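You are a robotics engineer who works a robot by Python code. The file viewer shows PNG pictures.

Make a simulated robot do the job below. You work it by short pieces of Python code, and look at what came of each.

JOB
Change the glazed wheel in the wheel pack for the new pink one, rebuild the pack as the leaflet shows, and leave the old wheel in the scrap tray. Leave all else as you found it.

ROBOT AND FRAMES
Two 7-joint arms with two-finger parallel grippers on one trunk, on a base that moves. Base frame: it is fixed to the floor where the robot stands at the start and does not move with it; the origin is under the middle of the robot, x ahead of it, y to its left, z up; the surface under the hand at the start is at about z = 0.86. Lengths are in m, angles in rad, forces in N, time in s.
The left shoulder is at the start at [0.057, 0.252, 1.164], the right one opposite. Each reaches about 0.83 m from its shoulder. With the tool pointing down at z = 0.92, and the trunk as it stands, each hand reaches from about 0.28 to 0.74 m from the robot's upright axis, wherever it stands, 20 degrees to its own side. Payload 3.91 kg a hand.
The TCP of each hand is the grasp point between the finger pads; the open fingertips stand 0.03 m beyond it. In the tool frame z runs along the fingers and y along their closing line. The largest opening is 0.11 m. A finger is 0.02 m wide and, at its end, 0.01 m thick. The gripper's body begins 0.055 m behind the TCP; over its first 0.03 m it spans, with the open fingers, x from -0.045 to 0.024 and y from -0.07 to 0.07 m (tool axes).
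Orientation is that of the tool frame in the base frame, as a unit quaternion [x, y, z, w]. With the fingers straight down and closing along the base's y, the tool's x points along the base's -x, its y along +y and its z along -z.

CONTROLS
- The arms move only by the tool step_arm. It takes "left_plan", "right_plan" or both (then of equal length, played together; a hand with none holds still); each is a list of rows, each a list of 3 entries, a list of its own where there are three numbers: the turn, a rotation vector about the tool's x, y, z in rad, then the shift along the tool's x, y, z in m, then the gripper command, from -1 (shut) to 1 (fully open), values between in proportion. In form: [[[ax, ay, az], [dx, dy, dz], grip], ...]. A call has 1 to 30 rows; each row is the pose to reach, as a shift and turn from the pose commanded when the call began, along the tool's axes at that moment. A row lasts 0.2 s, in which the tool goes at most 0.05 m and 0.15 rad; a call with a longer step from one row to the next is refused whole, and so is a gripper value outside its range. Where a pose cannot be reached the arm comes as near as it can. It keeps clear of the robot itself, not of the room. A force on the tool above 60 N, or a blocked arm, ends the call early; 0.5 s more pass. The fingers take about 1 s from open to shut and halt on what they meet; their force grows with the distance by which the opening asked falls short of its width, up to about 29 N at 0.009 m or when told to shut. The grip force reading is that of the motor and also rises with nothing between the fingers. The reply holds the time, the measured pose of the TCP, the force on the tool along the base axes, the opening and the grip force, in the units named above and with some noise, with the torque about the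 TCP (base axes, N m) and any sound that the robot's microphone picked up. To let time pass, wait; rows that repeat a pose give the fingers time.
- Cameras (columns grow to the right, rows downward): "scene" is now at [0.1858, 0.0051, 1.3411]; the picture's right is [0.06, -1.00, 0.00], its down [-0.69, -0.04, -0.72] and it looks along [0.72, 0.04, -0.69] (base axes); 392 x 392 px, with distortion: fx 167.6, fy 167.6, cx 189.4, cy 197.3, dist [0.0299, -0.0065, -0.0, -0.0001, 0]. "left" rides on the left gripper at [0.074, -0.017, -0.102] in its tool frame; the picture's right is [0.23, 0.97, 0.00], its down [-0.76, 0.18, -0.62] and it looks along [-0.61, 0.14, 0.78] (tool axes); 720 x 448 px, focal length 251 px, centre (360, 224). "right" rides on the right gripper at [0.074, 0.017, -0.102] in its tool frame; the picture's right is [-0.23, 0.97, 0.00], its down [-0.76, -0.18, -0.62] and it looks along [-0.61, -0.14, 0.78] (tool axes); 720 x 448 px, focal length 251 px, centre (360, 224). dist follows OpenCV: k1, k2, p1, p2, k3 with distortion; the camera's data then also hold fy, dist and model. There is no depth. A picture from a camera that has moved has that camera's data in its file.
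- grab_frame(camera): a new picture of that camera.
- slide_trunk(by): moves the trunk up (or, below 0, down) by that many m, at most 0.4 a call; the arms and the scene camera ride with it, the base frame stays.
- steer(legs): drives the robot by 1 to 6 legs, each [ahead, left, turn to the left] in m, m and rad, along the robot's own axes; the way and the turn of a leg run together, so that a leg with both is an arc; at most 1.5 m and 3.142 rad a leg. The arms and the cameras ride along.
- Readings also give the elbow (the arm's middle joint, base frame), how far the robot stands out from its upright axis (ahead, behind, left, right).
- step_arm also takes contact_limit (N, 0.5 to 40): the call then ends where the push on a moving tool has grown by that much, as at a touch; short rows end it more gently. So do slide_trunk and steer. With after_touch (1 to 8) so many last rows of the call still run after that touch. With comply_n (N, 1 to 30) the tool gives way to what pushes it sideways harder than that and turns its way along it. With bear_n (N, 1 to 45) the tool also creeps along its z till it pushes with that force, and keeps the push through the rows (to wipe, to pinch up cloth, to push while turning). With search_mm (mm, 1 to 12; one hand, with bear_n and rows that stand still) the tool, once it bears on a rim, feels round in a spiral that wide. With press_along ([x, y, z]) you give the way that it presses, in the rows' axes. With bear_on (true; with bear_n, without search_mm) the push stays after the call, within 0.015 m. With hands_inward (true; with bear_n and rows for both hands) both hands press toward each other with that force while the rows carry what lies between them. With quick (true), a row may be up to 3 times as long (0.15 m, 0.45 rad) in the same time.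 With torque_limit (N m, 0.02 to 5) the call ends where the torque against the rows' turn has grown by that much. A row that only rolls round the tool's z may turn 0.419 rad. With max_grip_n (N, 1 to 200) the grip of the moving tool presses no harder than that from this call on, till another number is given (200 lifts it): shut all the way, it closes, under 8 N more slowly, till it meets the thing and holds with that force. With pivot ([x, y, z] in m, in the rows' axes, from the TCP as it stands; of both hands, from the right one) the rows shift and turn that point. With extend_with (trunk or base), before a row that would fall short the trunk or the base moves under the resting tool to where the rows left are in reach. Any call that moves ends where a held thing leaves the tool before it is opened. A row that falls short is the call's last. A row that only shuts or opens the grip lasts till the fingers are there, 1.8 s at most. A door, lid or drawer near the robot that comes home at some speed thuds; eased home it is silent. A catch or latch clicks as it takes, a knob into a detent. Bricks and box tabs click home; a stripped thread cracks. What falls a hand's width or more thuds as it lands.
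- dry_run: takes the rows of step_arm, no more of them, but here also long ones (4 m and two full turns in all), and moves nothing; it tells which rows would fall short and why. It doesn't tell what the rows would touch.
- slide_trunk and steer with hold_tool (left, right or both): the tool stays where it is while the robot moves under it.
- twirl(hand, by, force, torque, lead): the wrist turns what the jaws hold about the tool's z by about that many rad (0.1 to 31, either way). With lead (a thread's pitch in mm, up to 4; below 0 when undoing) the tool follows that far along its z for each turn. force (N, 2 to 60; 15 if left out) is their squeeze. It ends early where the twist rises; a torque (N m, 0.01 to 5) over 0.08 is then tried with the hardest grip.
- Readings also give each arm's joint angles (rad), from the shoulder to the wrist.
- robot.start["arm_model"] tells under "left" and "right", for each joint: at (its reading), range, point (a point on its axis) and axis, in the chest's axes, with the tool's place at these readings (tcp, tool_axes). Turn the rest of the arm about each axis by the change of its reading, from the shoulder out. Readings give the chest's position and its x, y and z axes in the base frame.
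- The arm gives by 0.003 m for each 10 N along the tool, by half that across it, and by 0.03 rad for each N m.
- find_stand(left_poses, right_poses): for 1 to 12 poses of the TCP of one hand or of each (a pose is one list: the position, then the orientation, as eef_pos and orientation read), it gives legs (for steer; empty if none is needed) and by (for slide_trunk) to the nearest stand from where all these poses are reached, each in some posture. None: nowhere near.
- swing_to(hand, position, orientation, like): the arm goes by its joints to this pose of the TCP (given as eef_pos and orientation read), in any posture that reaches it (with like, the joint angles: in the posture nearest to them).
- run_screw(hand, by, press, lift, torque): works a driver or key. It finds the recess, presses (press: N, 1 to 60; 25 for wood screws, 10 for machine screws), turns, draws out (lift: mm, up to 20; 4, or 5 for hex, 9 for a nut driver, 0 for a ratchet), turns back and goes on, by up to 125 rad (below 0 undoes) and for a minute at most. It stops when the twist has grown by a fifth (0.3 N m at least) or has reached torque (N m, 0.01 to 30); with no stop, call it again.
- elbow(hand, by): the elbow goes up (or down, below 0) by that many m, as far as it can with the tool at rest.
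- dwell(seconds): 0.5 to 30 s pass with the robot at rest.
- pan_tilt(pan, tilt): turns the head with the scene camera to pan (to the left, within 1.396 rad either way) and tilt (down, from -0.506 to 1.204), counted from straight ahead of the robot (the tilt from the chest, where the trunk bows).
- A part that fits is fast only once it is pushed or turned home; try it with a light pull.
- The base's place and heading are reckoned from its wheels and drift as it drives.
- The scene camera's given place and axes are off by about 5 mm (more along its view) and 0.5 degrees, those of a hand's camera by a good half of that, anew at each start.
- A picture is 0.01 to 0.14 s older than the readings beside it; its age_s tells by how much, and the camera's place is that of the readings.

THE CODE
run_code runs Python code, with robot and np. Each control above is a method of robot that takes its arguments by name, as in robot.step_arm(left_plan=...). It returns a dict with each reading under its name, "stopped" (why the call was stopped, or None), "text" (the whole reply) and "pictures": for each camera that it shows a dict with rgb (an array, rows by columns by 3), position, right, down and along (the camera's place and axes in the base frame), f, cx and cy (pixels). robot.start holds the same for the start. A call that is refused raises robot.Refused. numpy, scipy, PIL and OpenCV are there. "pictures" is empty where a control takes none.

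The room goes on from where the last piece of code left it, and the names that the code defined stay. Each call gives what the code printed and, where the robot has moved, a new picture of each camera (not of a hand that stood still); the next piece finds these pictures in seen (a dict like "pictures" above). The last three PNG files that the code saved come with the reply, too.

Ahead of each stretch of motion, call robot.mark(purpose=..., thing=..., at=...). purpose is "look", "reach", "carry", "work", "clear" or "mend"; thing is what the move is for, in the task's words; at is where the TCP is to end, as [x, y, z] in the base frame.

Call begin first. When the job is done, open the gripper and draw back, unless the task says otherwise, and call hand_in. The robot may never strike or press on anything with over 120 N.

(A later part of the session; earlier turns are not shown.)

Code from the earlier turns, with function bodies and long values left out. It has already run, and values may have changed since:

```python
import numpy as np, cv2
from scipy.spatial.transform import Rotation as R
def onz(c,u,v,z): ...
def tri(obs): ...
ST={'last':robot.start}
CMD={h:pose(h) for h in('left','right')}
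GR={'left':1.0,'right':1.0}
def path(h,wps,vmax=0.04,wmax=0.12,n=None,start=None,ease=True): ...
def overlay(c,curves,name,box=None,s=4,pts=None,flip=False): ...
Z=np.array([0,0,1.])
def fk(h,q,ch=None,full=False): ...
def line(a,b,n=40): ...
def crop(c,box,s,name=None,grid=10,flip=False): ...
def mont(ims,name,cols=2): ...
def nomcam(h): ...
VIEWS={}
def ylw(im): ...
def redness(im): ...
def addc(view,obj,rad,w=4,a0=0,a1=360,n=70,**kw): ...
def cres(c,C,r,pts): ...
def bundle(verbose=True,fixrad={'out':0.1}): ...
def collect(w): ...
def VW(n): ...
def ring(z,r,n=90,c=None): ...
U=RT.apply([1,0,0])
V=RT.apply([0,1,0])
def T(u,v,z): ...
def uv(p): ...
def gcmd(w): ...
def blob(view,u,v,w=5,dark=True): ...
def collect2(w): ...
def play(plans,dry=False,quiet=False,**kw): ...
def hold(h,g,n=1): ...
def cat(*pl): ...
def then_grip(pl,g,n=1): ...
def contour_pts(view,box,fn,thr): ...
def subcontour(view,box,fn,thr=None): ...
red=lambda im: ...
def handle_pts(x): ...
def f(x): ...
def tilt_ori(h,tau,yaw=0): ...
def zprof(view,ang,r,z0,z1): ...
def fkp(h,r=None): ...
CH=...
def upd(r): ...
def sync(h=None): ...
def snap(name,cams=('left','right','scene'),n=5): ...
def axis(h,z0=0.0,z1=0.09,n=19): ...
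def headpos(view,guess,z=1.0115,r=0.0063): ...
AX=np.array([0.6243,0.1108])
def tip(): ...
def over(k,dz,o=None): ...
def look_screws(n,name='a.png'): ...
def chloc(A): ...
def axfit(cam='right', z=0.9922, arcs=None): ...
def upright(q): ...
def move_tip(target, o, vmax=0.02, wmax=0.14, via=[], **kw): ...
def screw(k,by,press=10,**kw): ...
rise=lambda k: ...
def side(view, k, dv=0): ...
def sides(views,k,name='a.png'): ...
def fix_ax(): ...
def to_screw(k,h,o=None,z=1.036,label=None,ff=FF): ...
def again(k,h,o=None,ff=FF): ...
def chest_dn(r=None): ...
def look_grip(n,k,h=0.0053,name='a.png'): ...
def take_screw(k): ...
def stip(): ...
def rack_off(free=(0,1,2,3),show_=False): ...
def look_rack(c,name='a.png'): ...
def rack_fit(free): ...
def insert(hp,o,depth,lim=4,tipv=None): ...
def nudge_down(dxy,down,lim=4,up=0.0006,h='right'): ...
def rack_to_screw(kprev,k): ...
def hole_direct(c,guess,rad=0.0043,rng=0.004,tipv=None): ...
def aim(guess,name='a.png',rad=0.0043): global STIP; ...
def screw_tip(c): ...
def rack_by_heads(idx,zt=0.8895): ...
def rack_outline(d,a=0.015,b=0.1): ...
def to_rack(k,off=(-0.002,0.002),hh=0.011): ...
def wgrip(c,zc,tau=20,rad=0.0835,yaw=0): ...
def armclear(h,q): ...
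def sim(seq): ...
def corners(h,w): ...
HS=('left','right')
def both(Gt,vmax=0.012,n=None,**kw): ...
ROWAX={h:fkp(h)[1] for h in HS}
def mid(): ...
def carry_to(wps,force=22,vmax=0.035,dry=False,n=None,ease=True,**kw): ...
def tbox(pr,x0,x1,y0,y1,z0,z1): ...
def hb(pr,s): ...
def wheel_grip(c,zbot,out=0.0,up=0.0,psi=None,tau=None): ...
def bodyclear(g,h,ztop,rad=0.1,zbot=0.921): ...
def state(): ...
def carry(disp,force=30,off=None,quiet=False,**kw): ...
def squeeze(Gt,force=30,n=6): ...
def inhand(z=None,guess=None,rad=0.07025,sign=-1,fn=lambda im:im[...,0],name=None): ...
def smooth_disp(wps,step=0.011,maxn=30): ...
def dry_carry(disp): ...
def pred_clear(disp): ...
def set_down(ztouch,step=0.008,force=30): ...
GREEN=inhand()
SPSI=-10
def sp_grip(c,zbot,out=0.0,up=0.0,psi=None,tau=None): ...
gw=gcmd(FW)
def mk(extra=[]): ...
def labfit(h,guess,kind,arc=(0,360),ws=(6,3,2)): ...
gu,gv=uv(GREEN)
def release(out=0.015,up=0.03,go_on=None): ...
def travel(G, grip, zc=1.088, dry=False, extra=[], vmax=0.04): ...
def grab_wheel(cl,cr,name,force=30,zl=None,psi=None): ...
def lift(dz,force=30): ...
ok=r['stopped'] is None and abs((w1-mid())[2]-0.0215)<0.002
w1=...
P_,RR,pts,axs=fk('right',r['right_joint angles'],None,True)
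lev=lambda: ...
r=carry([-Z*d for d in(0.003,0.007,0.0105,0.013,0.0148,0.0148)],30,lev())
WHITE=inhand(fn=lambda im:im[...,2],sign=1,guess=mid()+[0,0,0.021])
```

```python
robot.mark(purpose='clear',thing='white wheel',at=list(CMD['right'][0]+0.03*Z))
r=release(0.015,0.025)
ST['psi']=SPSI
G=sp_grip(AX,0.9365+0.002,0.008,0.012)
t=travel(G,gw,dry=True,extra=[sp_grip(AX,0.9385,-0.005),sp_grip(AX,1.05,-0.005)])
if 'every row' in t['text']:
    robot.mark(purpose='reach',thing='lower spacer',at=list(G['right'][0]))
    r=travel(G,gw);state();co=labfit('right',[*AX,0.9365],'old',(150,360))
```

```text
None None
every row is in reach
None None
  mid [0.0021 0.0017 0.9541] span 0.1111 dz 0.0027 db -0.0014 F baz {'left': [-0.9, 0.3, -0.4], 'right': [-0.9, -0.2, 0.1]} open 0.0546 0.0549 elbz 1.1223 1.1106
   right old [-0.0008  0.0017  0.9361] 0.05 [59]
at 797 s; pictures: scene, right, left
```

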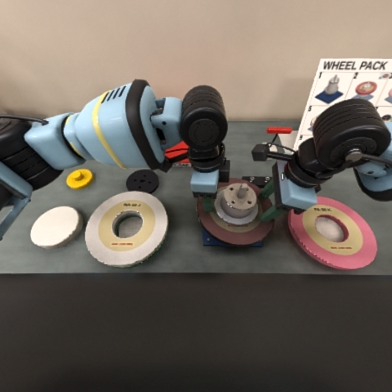

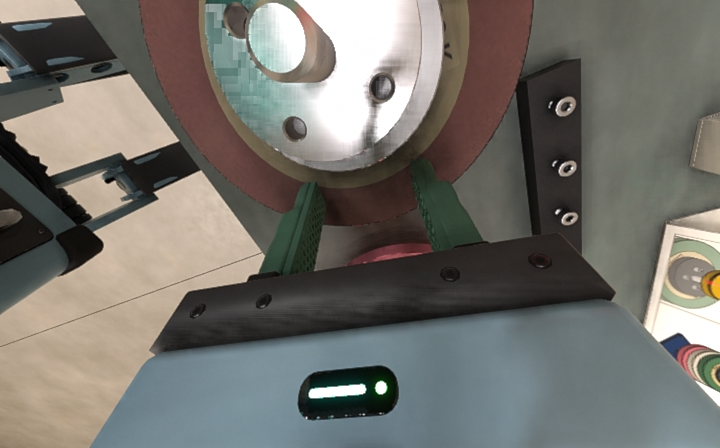

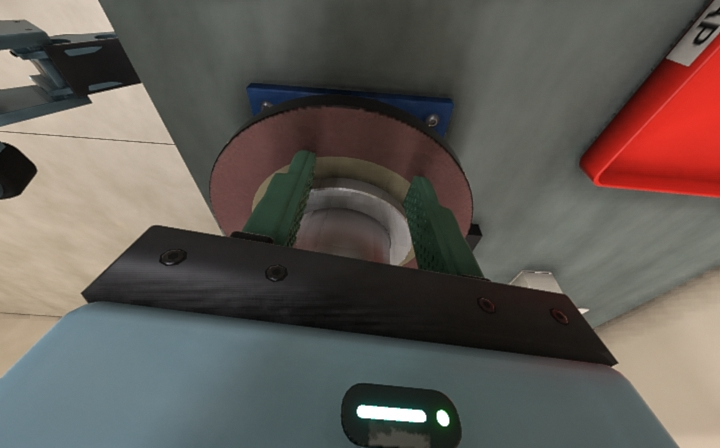

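```python
def grab_ring(c,name,force=22,psi=None,tau=None):
    Gt=sp_grip(c,c[2],0.003,psi=psi,tau=tau);Gd={h:(Gt[h][0]-0.001*Z,Gt[h][1]) for h in HS};Gv={h:(Gt[h][0]+0.008*Z,Gt[h][1]) for h in HS}
    r=play({h:path(h,[Gv[h],Gd[h]],n=6,ease=False) for h in HS},contact_limit=3,quiet=True);print(r['stopped']);state()
    zc=min(fkp(h)[0][2] for h in HS);Gt={h:(np.r_[Gt[h][0][:2],zc],Gt[h][1]) for h in HS}
    robot.mark(purpose='work',thing=name,at=list(Gt['right'][0]))
    return squeeze(Gt,force,5)
r=grab_ring(co,'lower spacer');S2PICK=mid();print(S2PICK-co)
```

```text
stopped in row 6 (left hand): the force on the tool changed by as much as was asked; the commanded pose now lies on the row's line, as far along as the tool got
  mid [-0.0017  0.0016  0.9439] span 0.1024 dz -0.0014 db 0.0022 F baz {'left': [-0.2, 0.5, 0.0], 'right': [0.4, 0.1, 1.1]} open 0.0547 0.0549 elbz 1.1132 1.1016
t 800.2 None None []
  mid [0.0005 0.0009 0.9436] span 0.0947 dz -0.0021 db 0.0003 F baz {'left': [-1.6, 21.2, 2.9], 'right': [-1.3, -22.4, 3.5]} open 0.0553 0.0554 elbz 1.1174 1.1005
[ 0.0011 -0.001   0.0075]
at 800 s; pictures: scene, right, left
```

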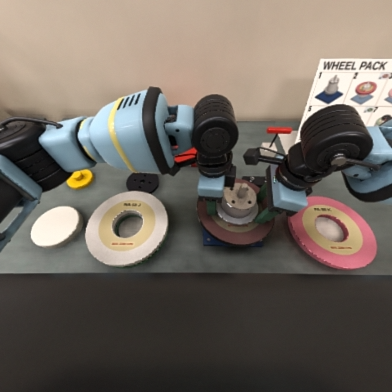

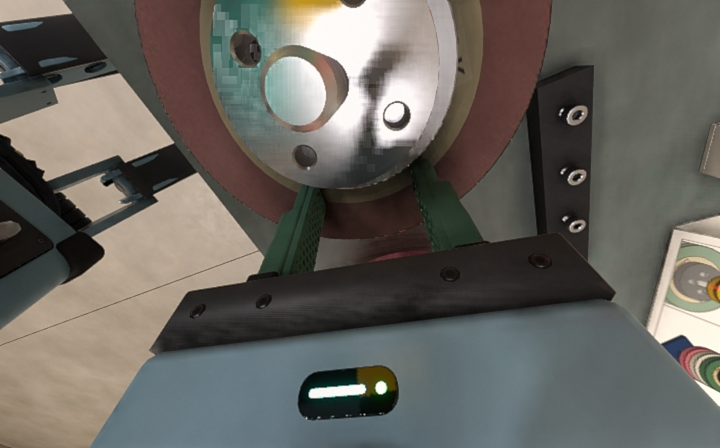

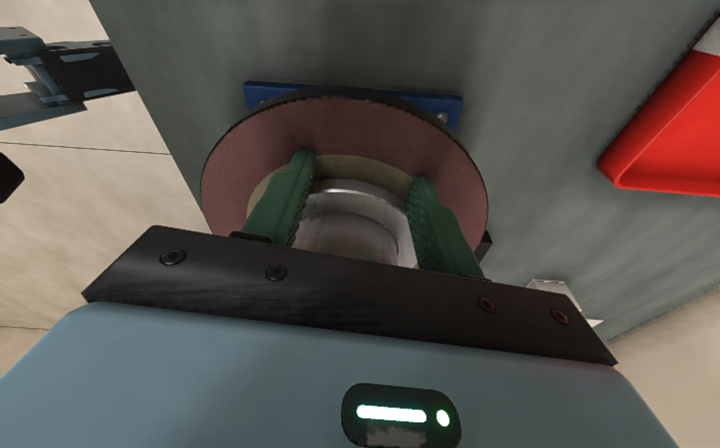

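```python
robot.mark(purpose='carry',thing='lower spacer',at=list(sp_grip(WHITE,0.928)['right'][0]))
r=lift(1.049-mid()[2],22)
```

```text
t 803.8 None None []
  mid [0.0001 0.0015 1.0479] span 0.094 dz -0.0017 db 0.0 F baz {'left': [0.2, 22.5, -0.4], 'right': [-0.3, -21.5, 0.5]} open 0.0558 0.0555 elbz 1.1706 1.1494
at 804 s; pictures: scene, right, left
```

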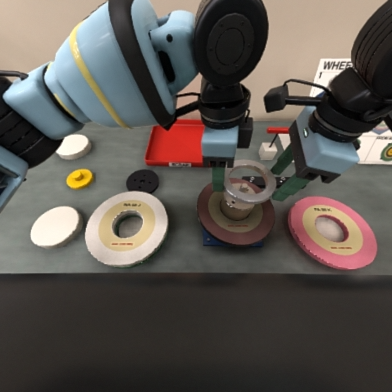

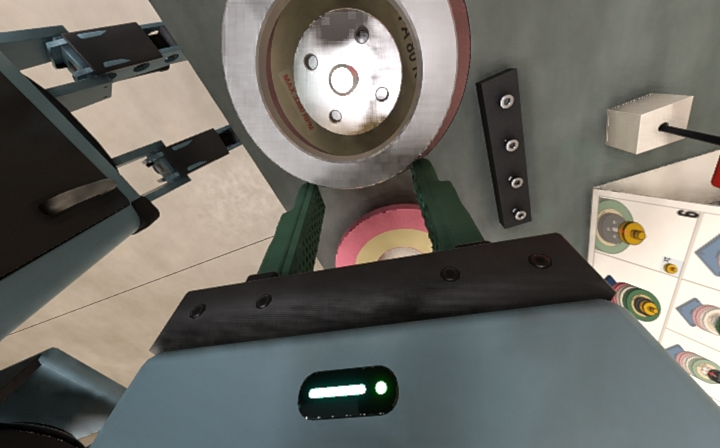

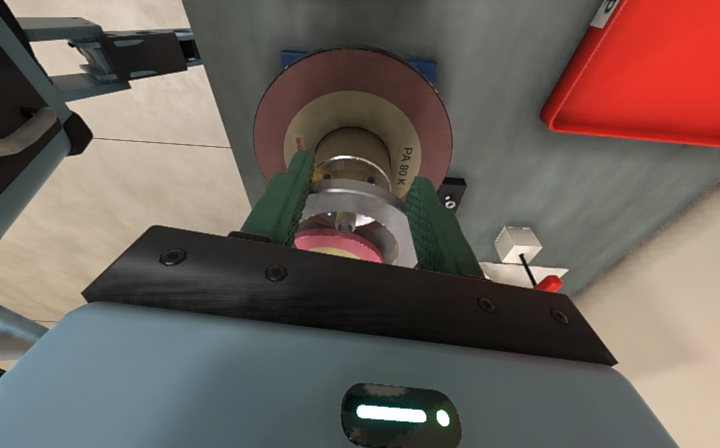

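```python
D=smooth_disp([T(gu*0.55,0.15,1.046),T(gu*0.95,gv-0.025,1.025),T(gu,gv,0.99)],0.0115)
r=carry(D,22)
def span(): 
    a=R.from_euler('z',ST['psi'],degrees=True).apply(V);r=ST['last'];return (corners('left',r['left_opening']).mean(0)-corners('right',r['right_opening']).mean(0))@a
if r['stopped'] is None and span()>0.088:
    r=carry(smooth_disp([T(gu+0.001,gv,0.944)],0.011),22)
    cw=labfit('right',WHITE,'white',(150,360));e=cw-mid();print(e*1000)
    dz=mid()[2]-cw[2]-0.0072
    r=carry([np.r_[e[:2],-d] for d in(0.3*dz,0.6*dz,0.85*dz,dz+0.0005,dz+0.0005)],22)
```

```text
t 810.3 None None []
  mid [-0.0492  0.2765  0.9899] span 0.0939 dz -0.0007 db -0.0008 F baz {'left': [0.4, 20.1, 0.4], 'right': [-0.0, -19.9, 0.3]} open 0.0552 0.0555 elbz 1.1178 1.1418
t 812.4 None None []
  mid [-0.047   0.2773  0.9441] span 0.0938 dz -0.0003 db -0.0006 F baz {'left': [0.8, 21.3, -1.1], 'right': [0.9, -21.7, -0.3]} open 0.0552 0.0558 elbz 1.0976 1.1181
   right white [-0.0485  0.2754  0.9264] 0.06 [56]
[ -1.8555  -1.5237 -17.7175]
t 813.6 None None []
  mid [-0.049   0.2752  0.9338] span 0.0939 dz -0.0017 db -0.0009 F baz {'left': [0.2, 22.2, 0.7], 'right': [-0.0, -22.4, 4.5]} open 0.0552 0.0559 elbz 1.0934 1.1143
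at 814 s; pictures: scene, right, left
```

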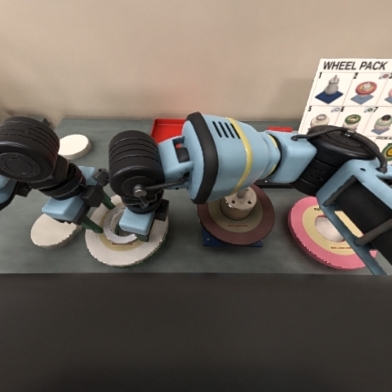

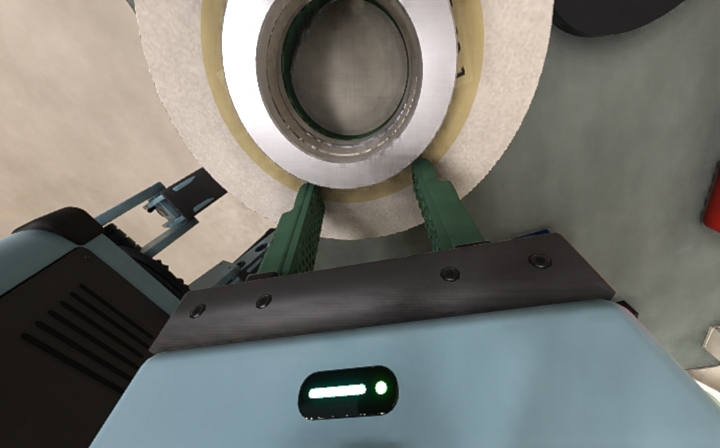

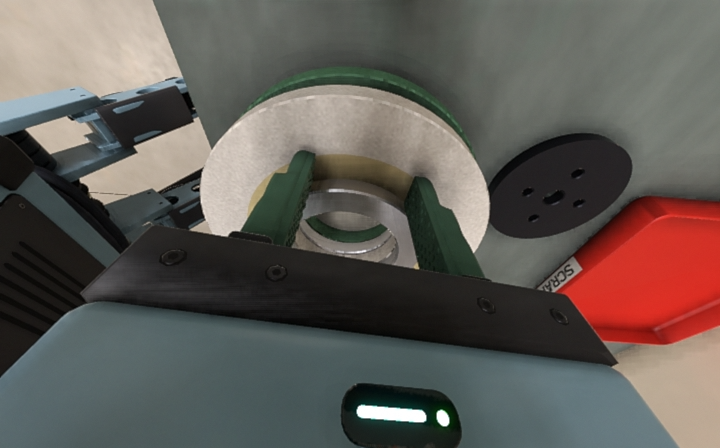

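```python
mont([crop(VIEWS['L8'][0],(0,0,180,340),2.4,grid=20),crop(VIEWS['R8'][0],(0,0,240,340),2.4,grid=20),crop(VIEWS['R22'][0],(0,0,240,340),2.4,grid=20)],'a.png',3)
mont([crop(VIEWS['S24'][0],(135,105,230,175),7),crop(VIEWS['R24'][0],(420,0,720,320),2.2,grid=20)],'b.png')
# bench-height lines at several distances ahead of the robot's axis
RB=np.array([*ST['last']['robot x, y, heading'][:2],0]);print(uv(RB))
def cube(x): return np.vstack([line(RB+x*U+z*Z-0.15*V,RB+x*U+z*Z+0.15*V,30) for z in(0.86,)])
overlay(VW('L8'),[cube(x) for x in(0.0,0.05,0.1,0.15,0.2)],'c.png',(0,0,300,340),3)
```

```text
[-0.3948  0.1176]
at 814 s; pictures: a.png, b.png, c.png
```

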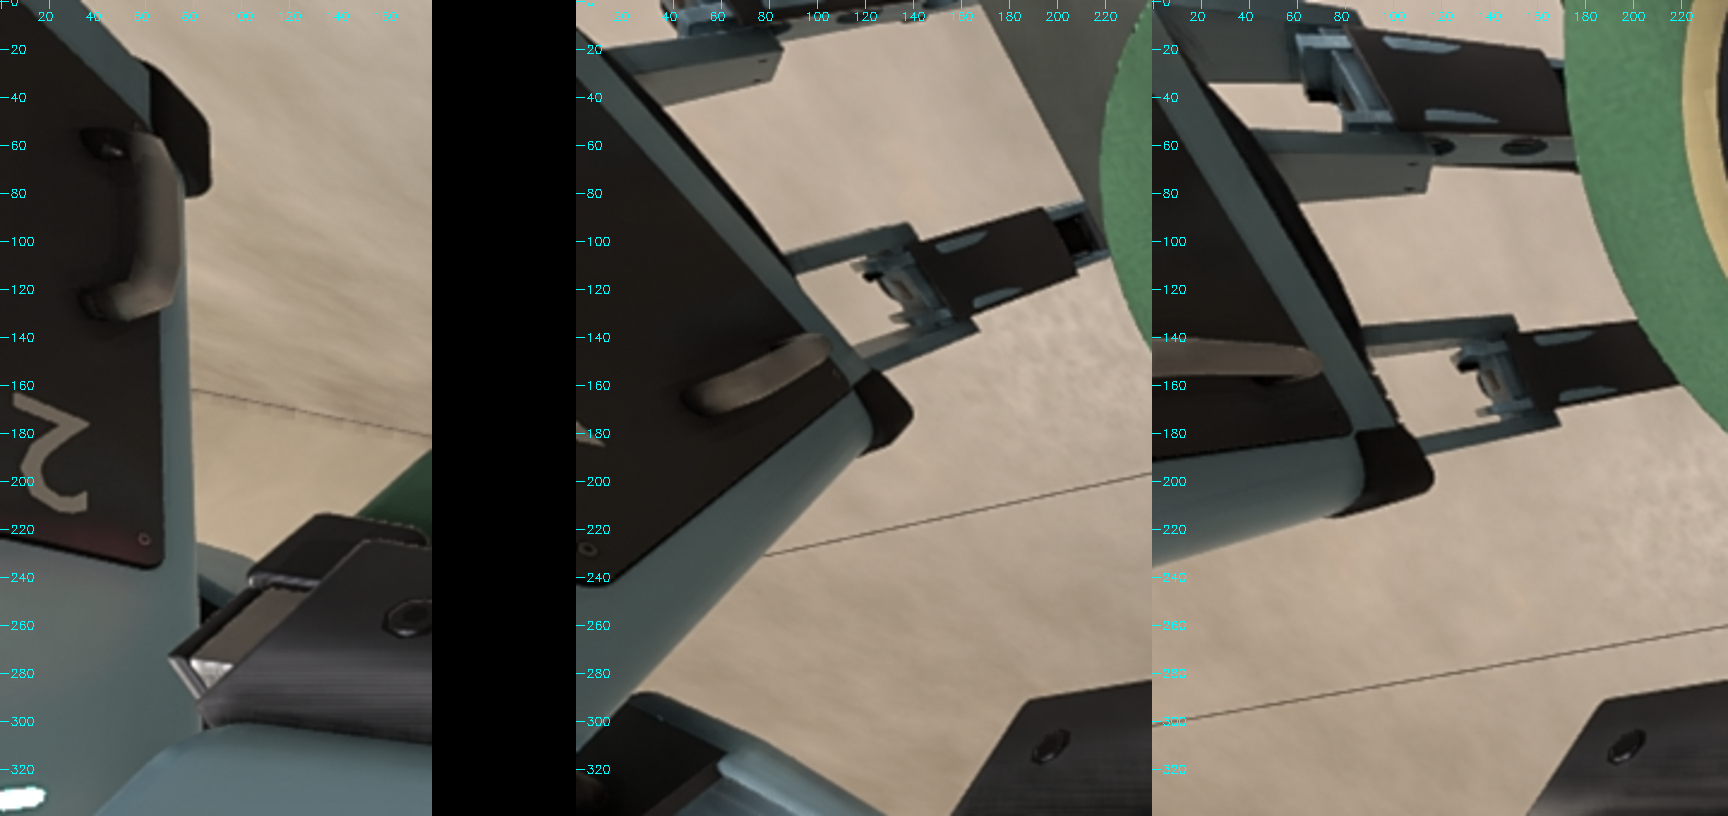

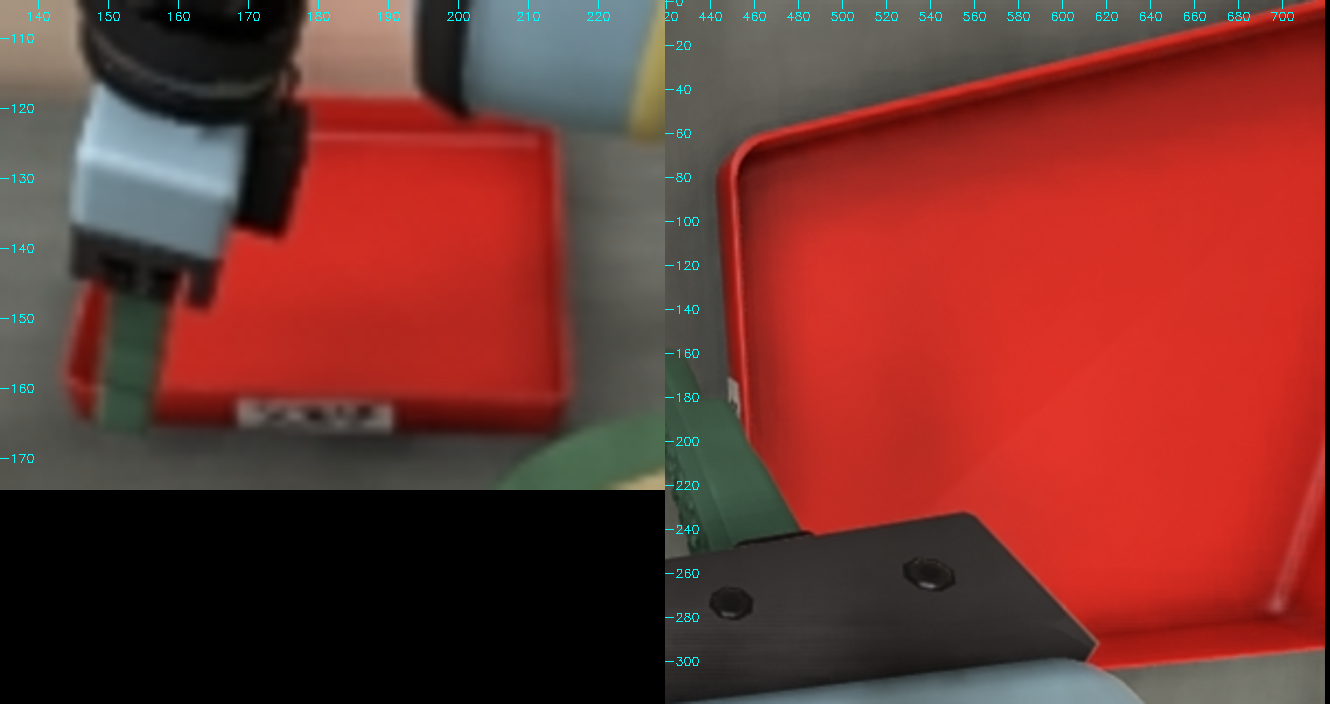

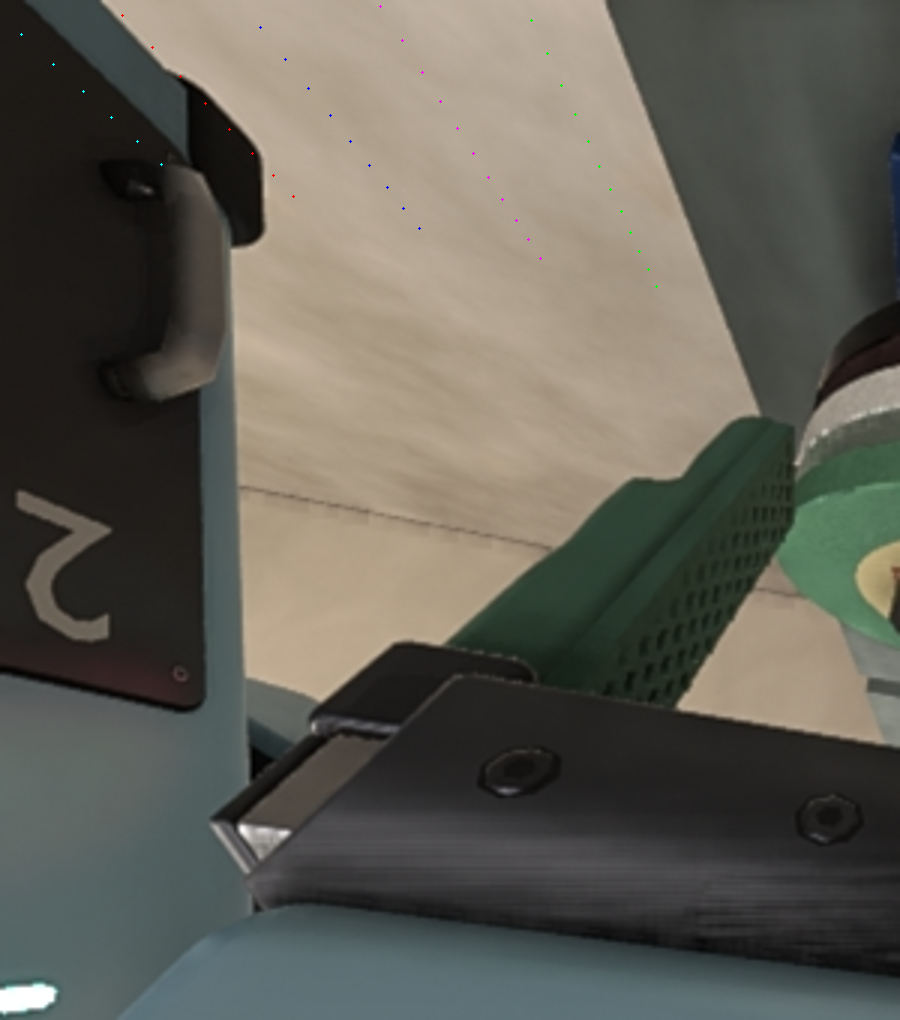

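```python
def rb(p): return np.r_[uv(p)-uv(RB),p[2]].round(3)
for n,o in dict(bumper=[('L8',86,78),('R8',139,172),('R22',117,198)],platescrew=[('L8',60,224),('R8',5,228)],platecorner=[('R8',113,160),('R22',83,180),('L8',60,55)],handle=[('L8',60,128),('R8',50,168)],handle2=[('L8',62,58),('R8',102,143),('R22',68,150)],
   knee=[('R8',166,136),('R22',169,176)],knee2=[('R8',138,93),('R22',150,131)],foot=[('R8',207,114),('R30',215,158)]).items():
    X,e_=tri([(VW(v),a,b) for v,a,b in o]);print(n,rb(X),e_)
X,e_=tri([(VW('S24'),144.7,159.5),(VW('R24'),453,65)]);print('tray FL',uv(X),X[2],e_)
for u_,v_ in[(144.7,159.7),(216,161.3),(214,119.8),(155,118)]: print(uv(onz(VW('S3'),u_,v_,0.885)))
c=VW('R24');print([uv(onz(c,a,b,0.885)) for a,b in[(451,85),(457,195),(480,57),(700,5),(620,302),(715,293)]],uv(onz(c,697,275,0.863)))
```

```text
bumper [ 0.045 -0.161  0.867] [array([10.9, -3.1]), array([-1.3,  2.3]), array([-10.2,  -0.6])]
platescrew [ 0.123 -0.121  1.071] [array([ 0.6, -0.3]), array([-1. ,  0.2])]
platecorner [ 0.028 -0.132  0.87 ] [array([-0.2,  1. ]), array([-1.5, -0.7]), array([ 1.8, -0.7])]
handle [ 0.093 -0.102  0.983] [array([-7.1,  2. ]), array([ 7.8, -1.3])]
handle2 [ 0.066 -0.102  0.897] [array([ 1.1, -0.3]), array([ 0.2, -0.4]), array([-1.7,  0.5])]
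knee [-0.041 -0.151  0.663] [array([-0.2,  0.2]), array([ 0.3, -0.2])]
knee2 [-0.029 -0.062  0.671] [array([-0.1,  0.1]), array([ 0.2, -0.1])]
foot [ 0.118 -0.128  0.747] [array([-3.5,  5.8]), array([ 3. , -6.3])]
tray FL [0.2202 0.2865] 0.8806376073521595 [array([-0.2,  0. ]), array([0.4, 0.9])]
[0.2161 0.2846]
[0.2147 0.0299]
[0.464  0.0235]
[0.4704 0.2815]
[array([0.216 , 0.2728]), array([0.2134, 0.1786]), array([0.2393, 0.2873]), array([0.3859, 0.2838]), array([0.3705, 0.0267]), array([0.4562, 0.0248])] [0.4609 0.0311]
at 814 s; pictures: none, as the robot has not moved
```

```python
TRAY=T(0.342,0.156,0);S2=mid().copy()
robot.mark(purpose='clear',thing='lower spacer',at=list(CMD['right'][0]+0.02*Z))
r=release(0.009,0.02)
WT=16;UNDER=0.002;WRAD=0.0818;ST['psi']=WPSI=0
G=wheel_grip(AX,0.9205,0.014,0.028)
t=travel(G,1,dry=True,extra=[wheel_grip(AX,0.9205,-0.005),wheel_grip(AX,1.05,-0.005),wheel_grip(TRAY-0.11*U,1.0,-0.005),wheel_grip(TRAY-0.11*U,0.87,-0.005)])
if 'every row' in t['text']:
    robot.mark(purpose='reach',thing='glazed wheel',at=list(G['right'][0]))
    r=travel(G,1);state();co=labfit('right',[*AX,0.9365],'old',(190,350));cl=labfit('left',[*AX,0.9365],'old',(20,160))
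```

```text
None None
every row is in reach
None None
  mid [ 0.0006 -0.0002  0.9469] span 0.1902 dz -0.0001 db 0.002 F baz {'left': [0.3, 1.0, -0.5], 'right': [0.4, 0.1, 0.4]} open 0.1101 0.1098 elbz 1.0967 1.1094
   right old [-0.0009  0.0017  0.9367] 0.04 [74]
   left old [-0.0004  0.0003  0.9372] 0.06 [90]
at 818 s; pictures: scene, right, left
```

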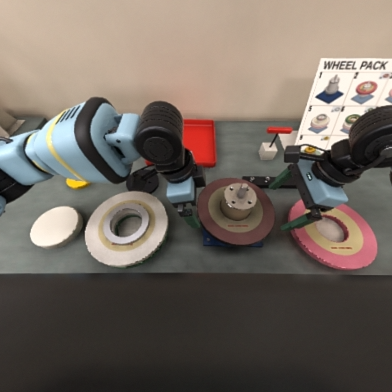

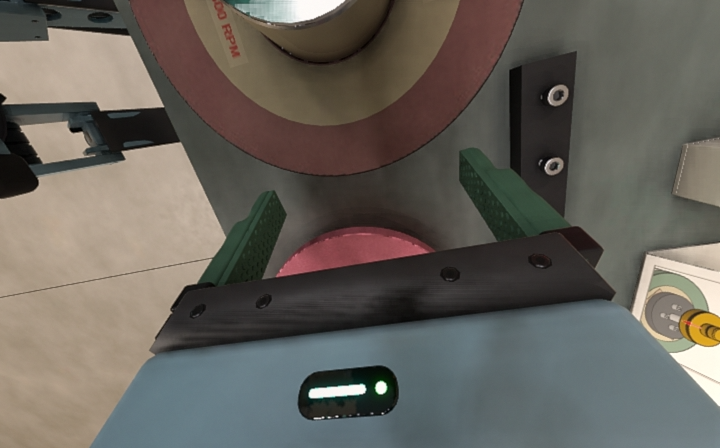

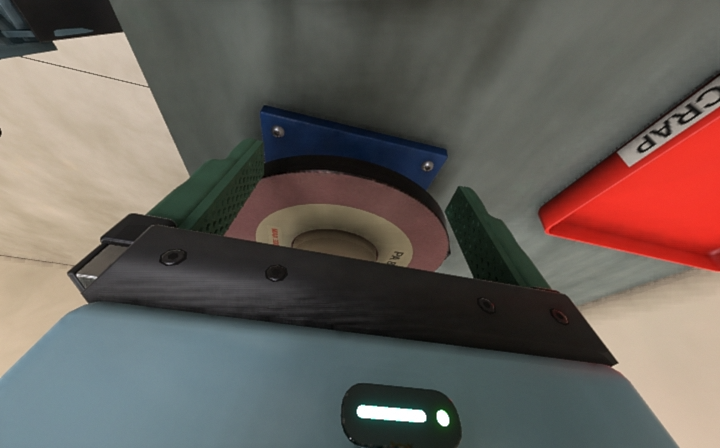

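```python
r=grab_wheel(cl,co,'glazed wheel');OPICK=mid()
ih=lambda: inhand(fn=lambda im:im[...,1],sign=-1,guess=mid()+[0,0,0.018])
w0=ih()-mid()
robot.mark(purpose='carry',thing='glazed wheel',at=list(wheel_grip(TRAY,0.87)['right'][0]))
if r['stopped'] is None and 0.155<span()<0.17:
    r=lift(1.05-mid()[2]);w1=ih()-mid()
```

```text
mid [-0.0002  0.001   0.9188] span 0.1736 dz 0.0004 db 0.0003 F baz {'left': [-0.1, 0.2, -0.4], 'right': [-0.3, -0.4, 0.6]} open 0.1101 0.1098 elbz 1.0818 1.0916
t 821.1 None None []
  mid [-0.0001  0.0015  0.9182] span 0.1636 dz -0.0011 db -0.0006 F baz {'left': [-1.4, 31.2, 3.7], 'right': [-1.1, -29.7, 0.6]} open 0.1101 0.1099 elbz 1.0816 1.0906
  wheel rel mid [ 0.0257 -0.5863 18.9496] 0.04 [41]
t 825.2 None None []
  mid [0.0012 0.0004 1.0469] span 0.1629 dz -0.0016 db 0.0003 F baz {'left': [-0.5, 29.9, -5.0], 'right': [0.2, -29.7, -6.0]} open 0.1102 0.11 elbz 1.1534 1.1392
  wheel rel mid [-0.4298 -0.0707 18.6442] 0.04 [41]
at 825 s; pictures: scene, right, left
```

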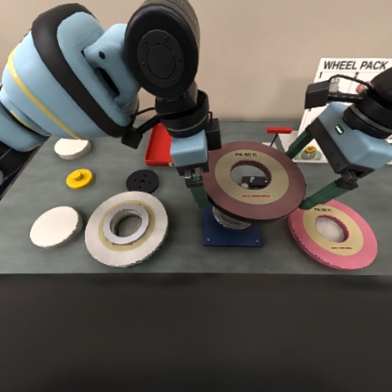

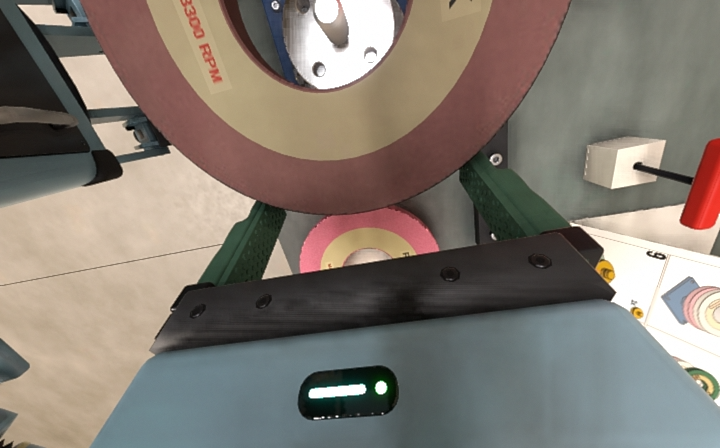

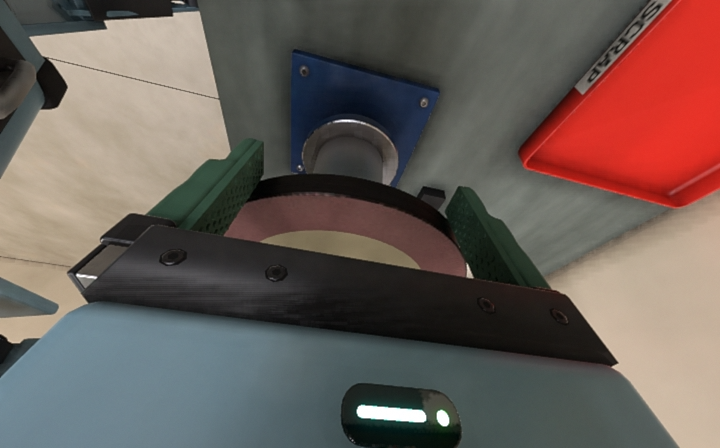

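```python
def heading(r=None):
    A=np.array((r or ST['last'])['chest axes']);return np.arctan2(-A[1,0],A[1,1])
def drive(leg):
    h0=heading();r=robot.steer(legs=[leg]);CH.clear();upd(r);sync();dh=heading()-h0
    for h in HS: ROWAX[h]=R.from_euler('z',dh)*ROWAX[h]
    print(r['t'],r['stopped'],r.get('heard'),r['robot x, y, heading'],'dh',round(dh,4),uv(np.array([*r['robot x, y, heading'][:2],0])));return r
r=drive([0.11,0.0,0.0]);state();w1=ih()-mid()
snap('31')
overlay(VW('S31'),[np.vstack([line(T(a[0],a[1],0.882),T(b[0],b[1],0.882)) for a,b in[((.217,.028),(.217,.284)),((.217,.284),(.467,.284)),((.467,.284),(.467,.028)),((.467,.028),(.217,.028))]])],'a.png',(100,90,300,290),5)
```

```text
829.4 None None [0.3642, 0.2857, -0.19] dh 0.0012 [-0.2914  0.1155]
  mid [0.1105 0.0025 1.0472] span 0.1628 dz -0.0029 db -0.0004 F baz {'left': [-0.4, 28.9, -5.1], 'right': [0.4, -30.1, -4.9]} open 0.1102 0.11 elbz 1.1535 1.1378
  wheel rel mid [-0.0835 -0.1739 19.1822] 0.04 [41]
at 829 s; pictures: scene, right, left, a.png
```

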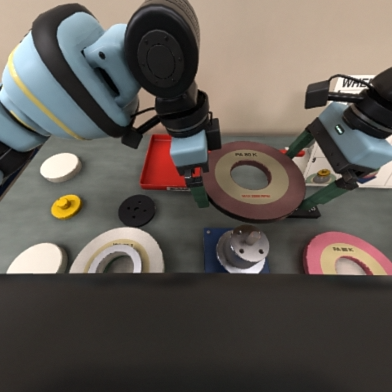

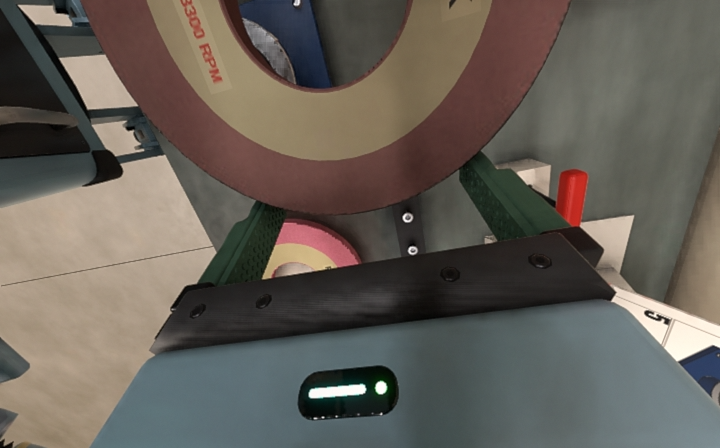

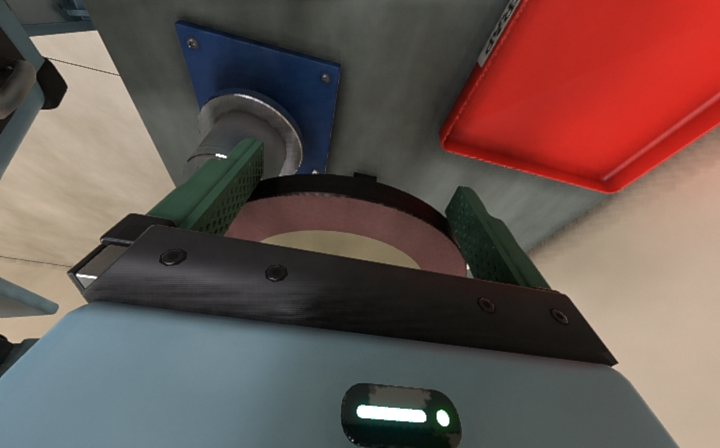

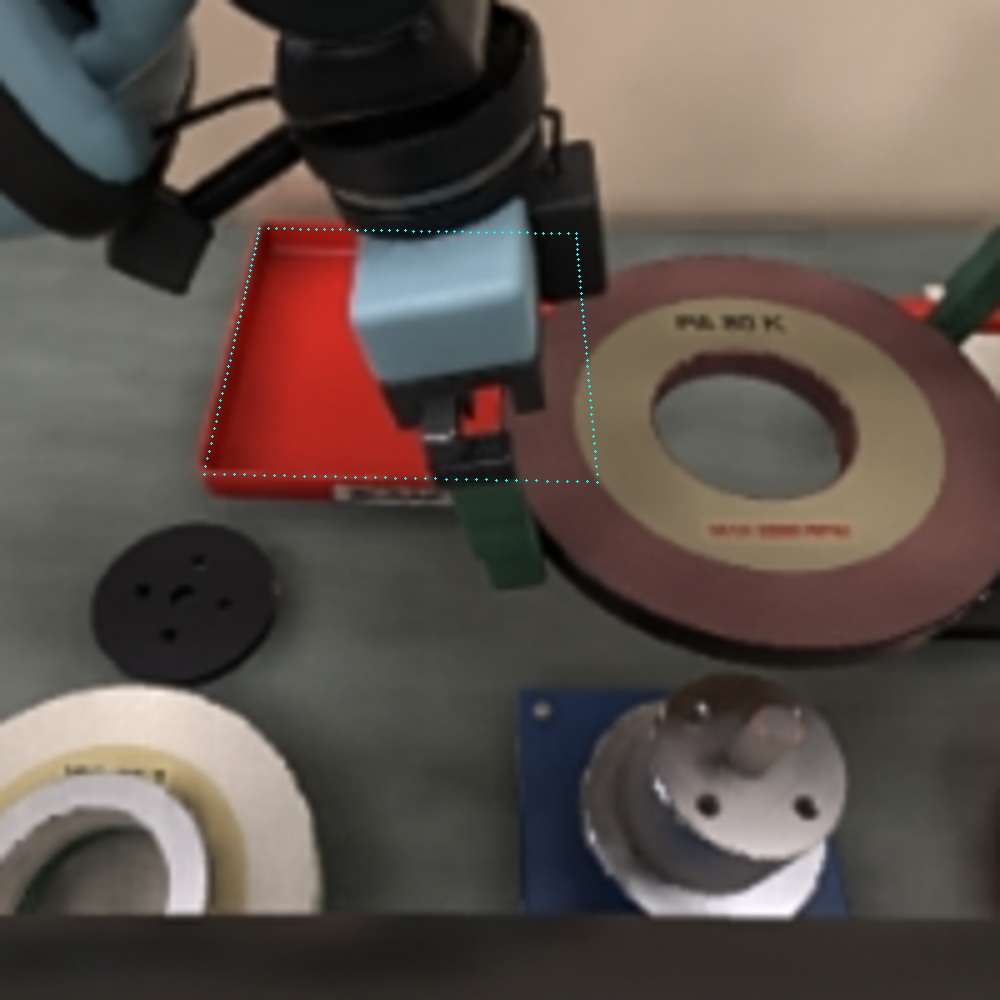

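```python
D=smooth_disp([T(0.23,0.09,1.03),T(0.325,0.15,0.985),T(0.344,0.157,0.95)],0.011);dry_carry(D+[D[-1]-0.08*Z][:30-len(D)]);pred_clear(D+[D[-1]-0.08*Z])
r=carry(D,30,lev(),_n=20);w1=ih()-mid();snap('32')
trayline=lambda du=0,dv=0,z=0.882:np.vstack([line(T(a[0]+du,a[1]+dv,z),T(b[0]+du,b[1]+dv,z)) for a,b in[((.217,.028),(.217,.284)),((.217,.284),(.467,.284)),((.467,.284),(.467,.028)),((.467,.028),(.217,.028))]])
overlay(VW('S32'),[trayline()],'a.png',(110,100,260,220),6);overlay(VW('L32'),[trayline()],'b.png',(100,0,620,260),2.5);overlay(VW('R32'),[trayline()],'c.png',(60,0,660,300),2.2)
```

```text
30 every row is in reach
left [ 1.71  0.32 -1.28  1.    1.45 -1.45 -0.97] (np.float64(0.276), array([0.8 , 0.54, 1.08]), array([1.03, 0.33, 1.08]))
right [ 1.71  0.22 -1.27  0.98 -1.75  1.45 -0.85] (np.float64(0.056), array([ 0.68, -0.08,  1.08]), array([0.96, 0.05, 1.08]))
t 835.8 None None []
  mid [0.3441 0.1576 0.9482] span 0.1632 dz 0.0026 db -0.0013 F baz {'left': [0.9, 31.4, -3.2], 'right': [-1.7, -29.4, -5.6]} open 0.1102 0.11 elbz 1.1171 1.1186
  wheel rel mid [-0.2458 -0.3798 19.028 ] 0.08 [41]
at 836 s; pictures: scene, right, left, a.png, b.png, c.png
```

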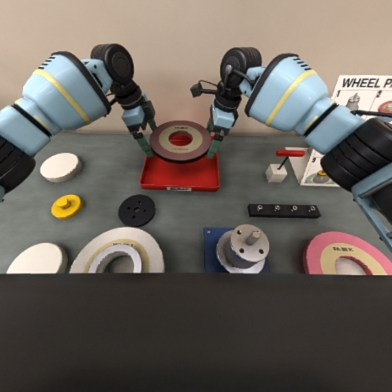

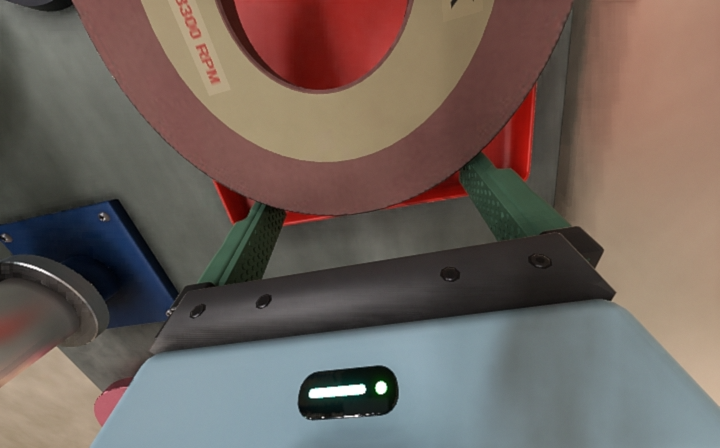

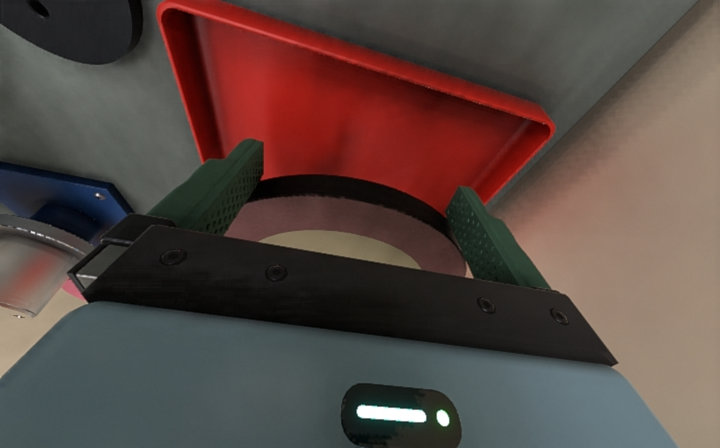

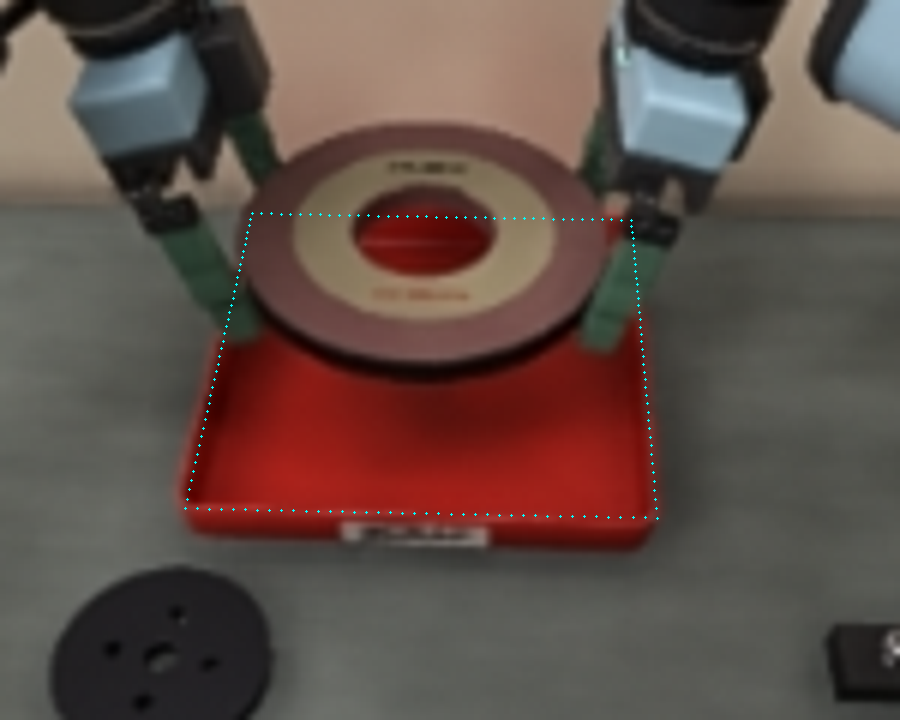

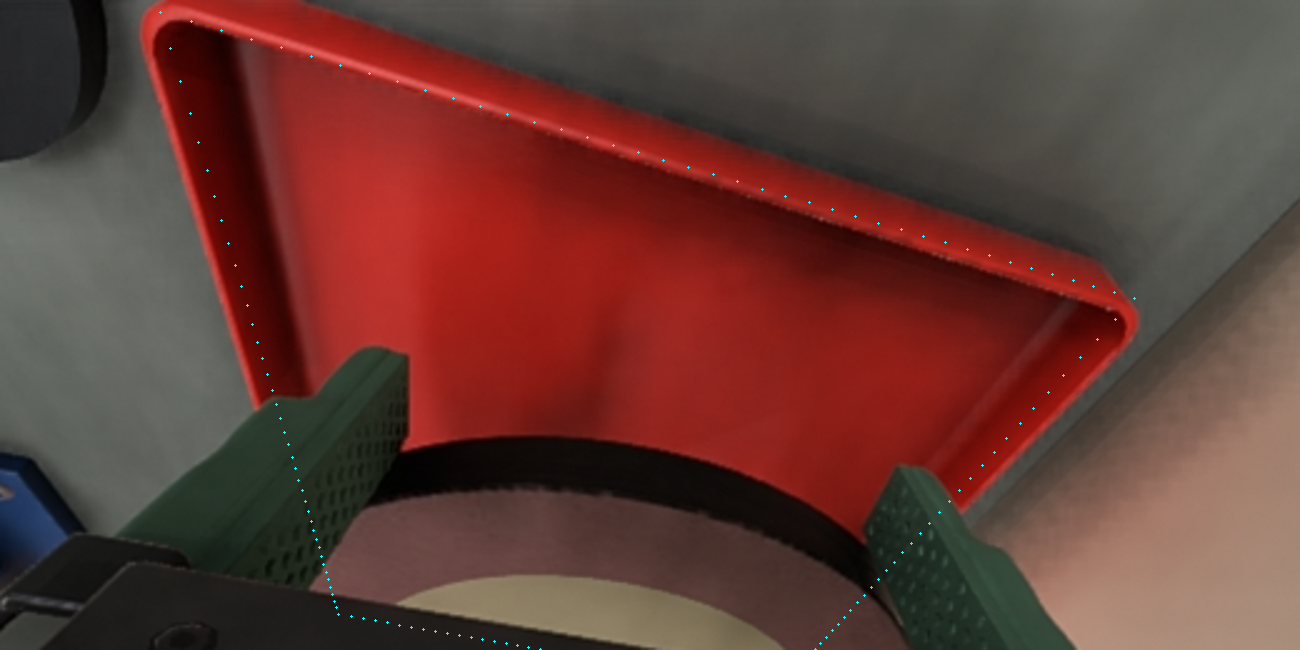

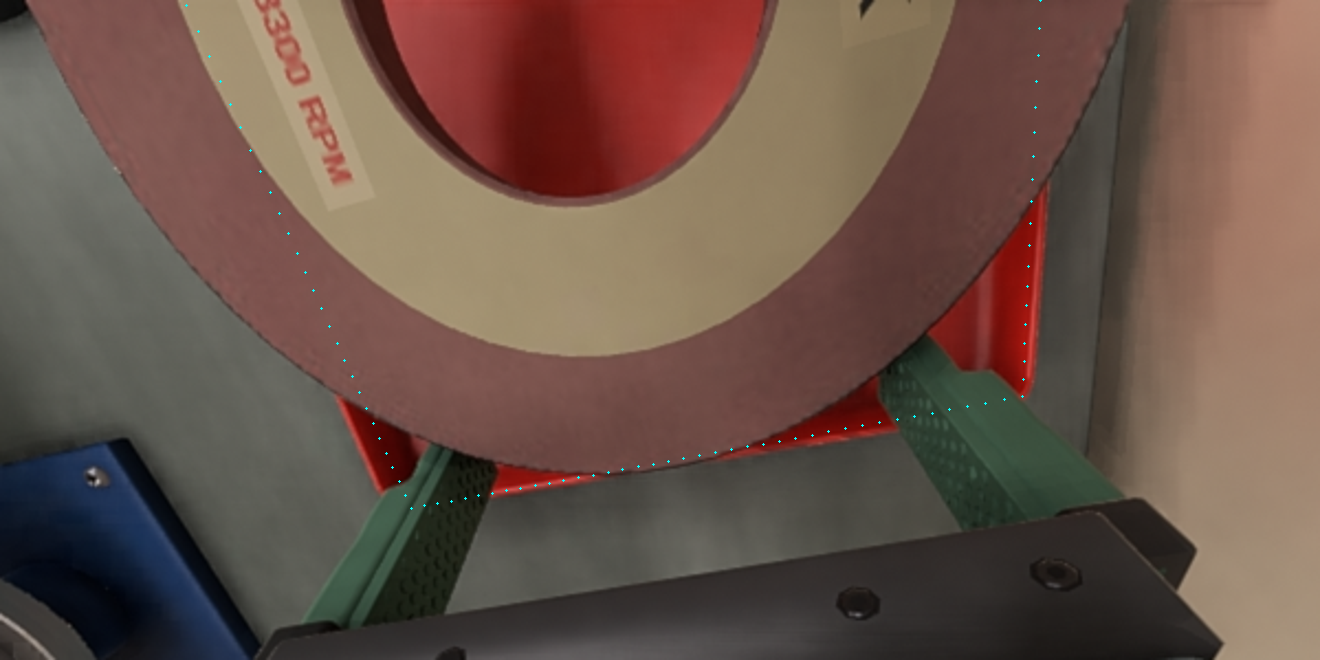

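```python
D=smooth_disp([T(0.342,0.1555,0.877)],0.01);D+=[D[-1]-Z*d for d in(0.002,0.0035,0.0035)]
r=carry(D,30,lev(),_n=6)
```

```text
t 839.0 None None []
  mid [0.3414 0.1553 0.8727] span 0.1625 dz 0.0004 db -0.0017 F baz {'left': [0.6, 30.6, -5.4], 'right': [-0.8, -30.2, -5.5]} open 0.1102 0.11 elbz 1.0788 1.0848
at 839 s; pictures: scene, right, left
```

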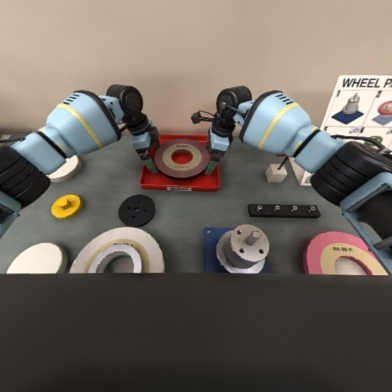

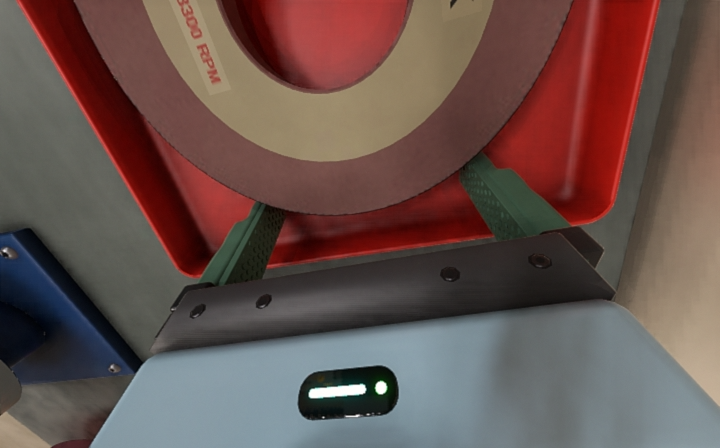

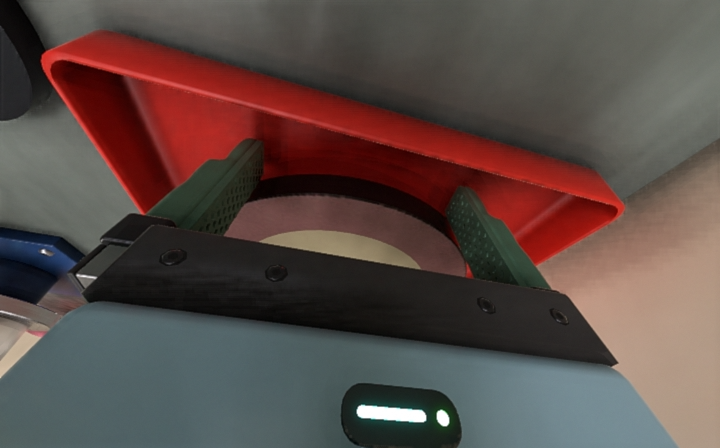

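```python
r=carry([-Z*d for d in(0.0015,0.003,0.003)],24)
robot.mark(purpose='clear',thing='glazed wheel',at=list(CMD['right'][0]+0.06*Z))
seq=[(0.002,0),(0.0035,0),(0.0048,0),(0.006,0),(0.0072,0),(0.0085,0),(0.010,0.001),(0.011,0.008),(0.012,0.025),(0.013,0.05)]
pl={h+'_plan':[[[0.0,0.0,0.0],[float(x) for x in ROWAX[h].inv().apply(s*V*o+u_*Z)],float(GR[h])] for o,u_ in seq] for h,s in(('left',1),('right',-1))}
r=upd(robot.step_arm(**pl));sync();print(r['stopped'],r.get('heard'));state()
co=labfit('right',T(0.342,0.155,0.88),'old',(190,350))
```

```text
t 839.8 None None []
  mid [0.3411 0.1561 0.8703] span 0.1625 dz -0.0003 db -0.0006 F baz {'left': [0.5, 25.0, -5.2], 'right': [0.1, -23.8, -5.3]} open 0.1102 0.11 elbz 1.0759 1.0801
None None
  mid [0.3394 0.156  0.9219] span 0.1662 dz 0.0001 db -0.0014 F baz {'left': [1.1, 3.3, -5.0], 'right': [-0.1, -3.9, -5.9]} open 0.1101 0.1099 elbz 1.0955 1.1023
   right old [0.3397 0.1554 0.9362] 0.05 [77]
at 842 s; pictures: scene, right, left
```

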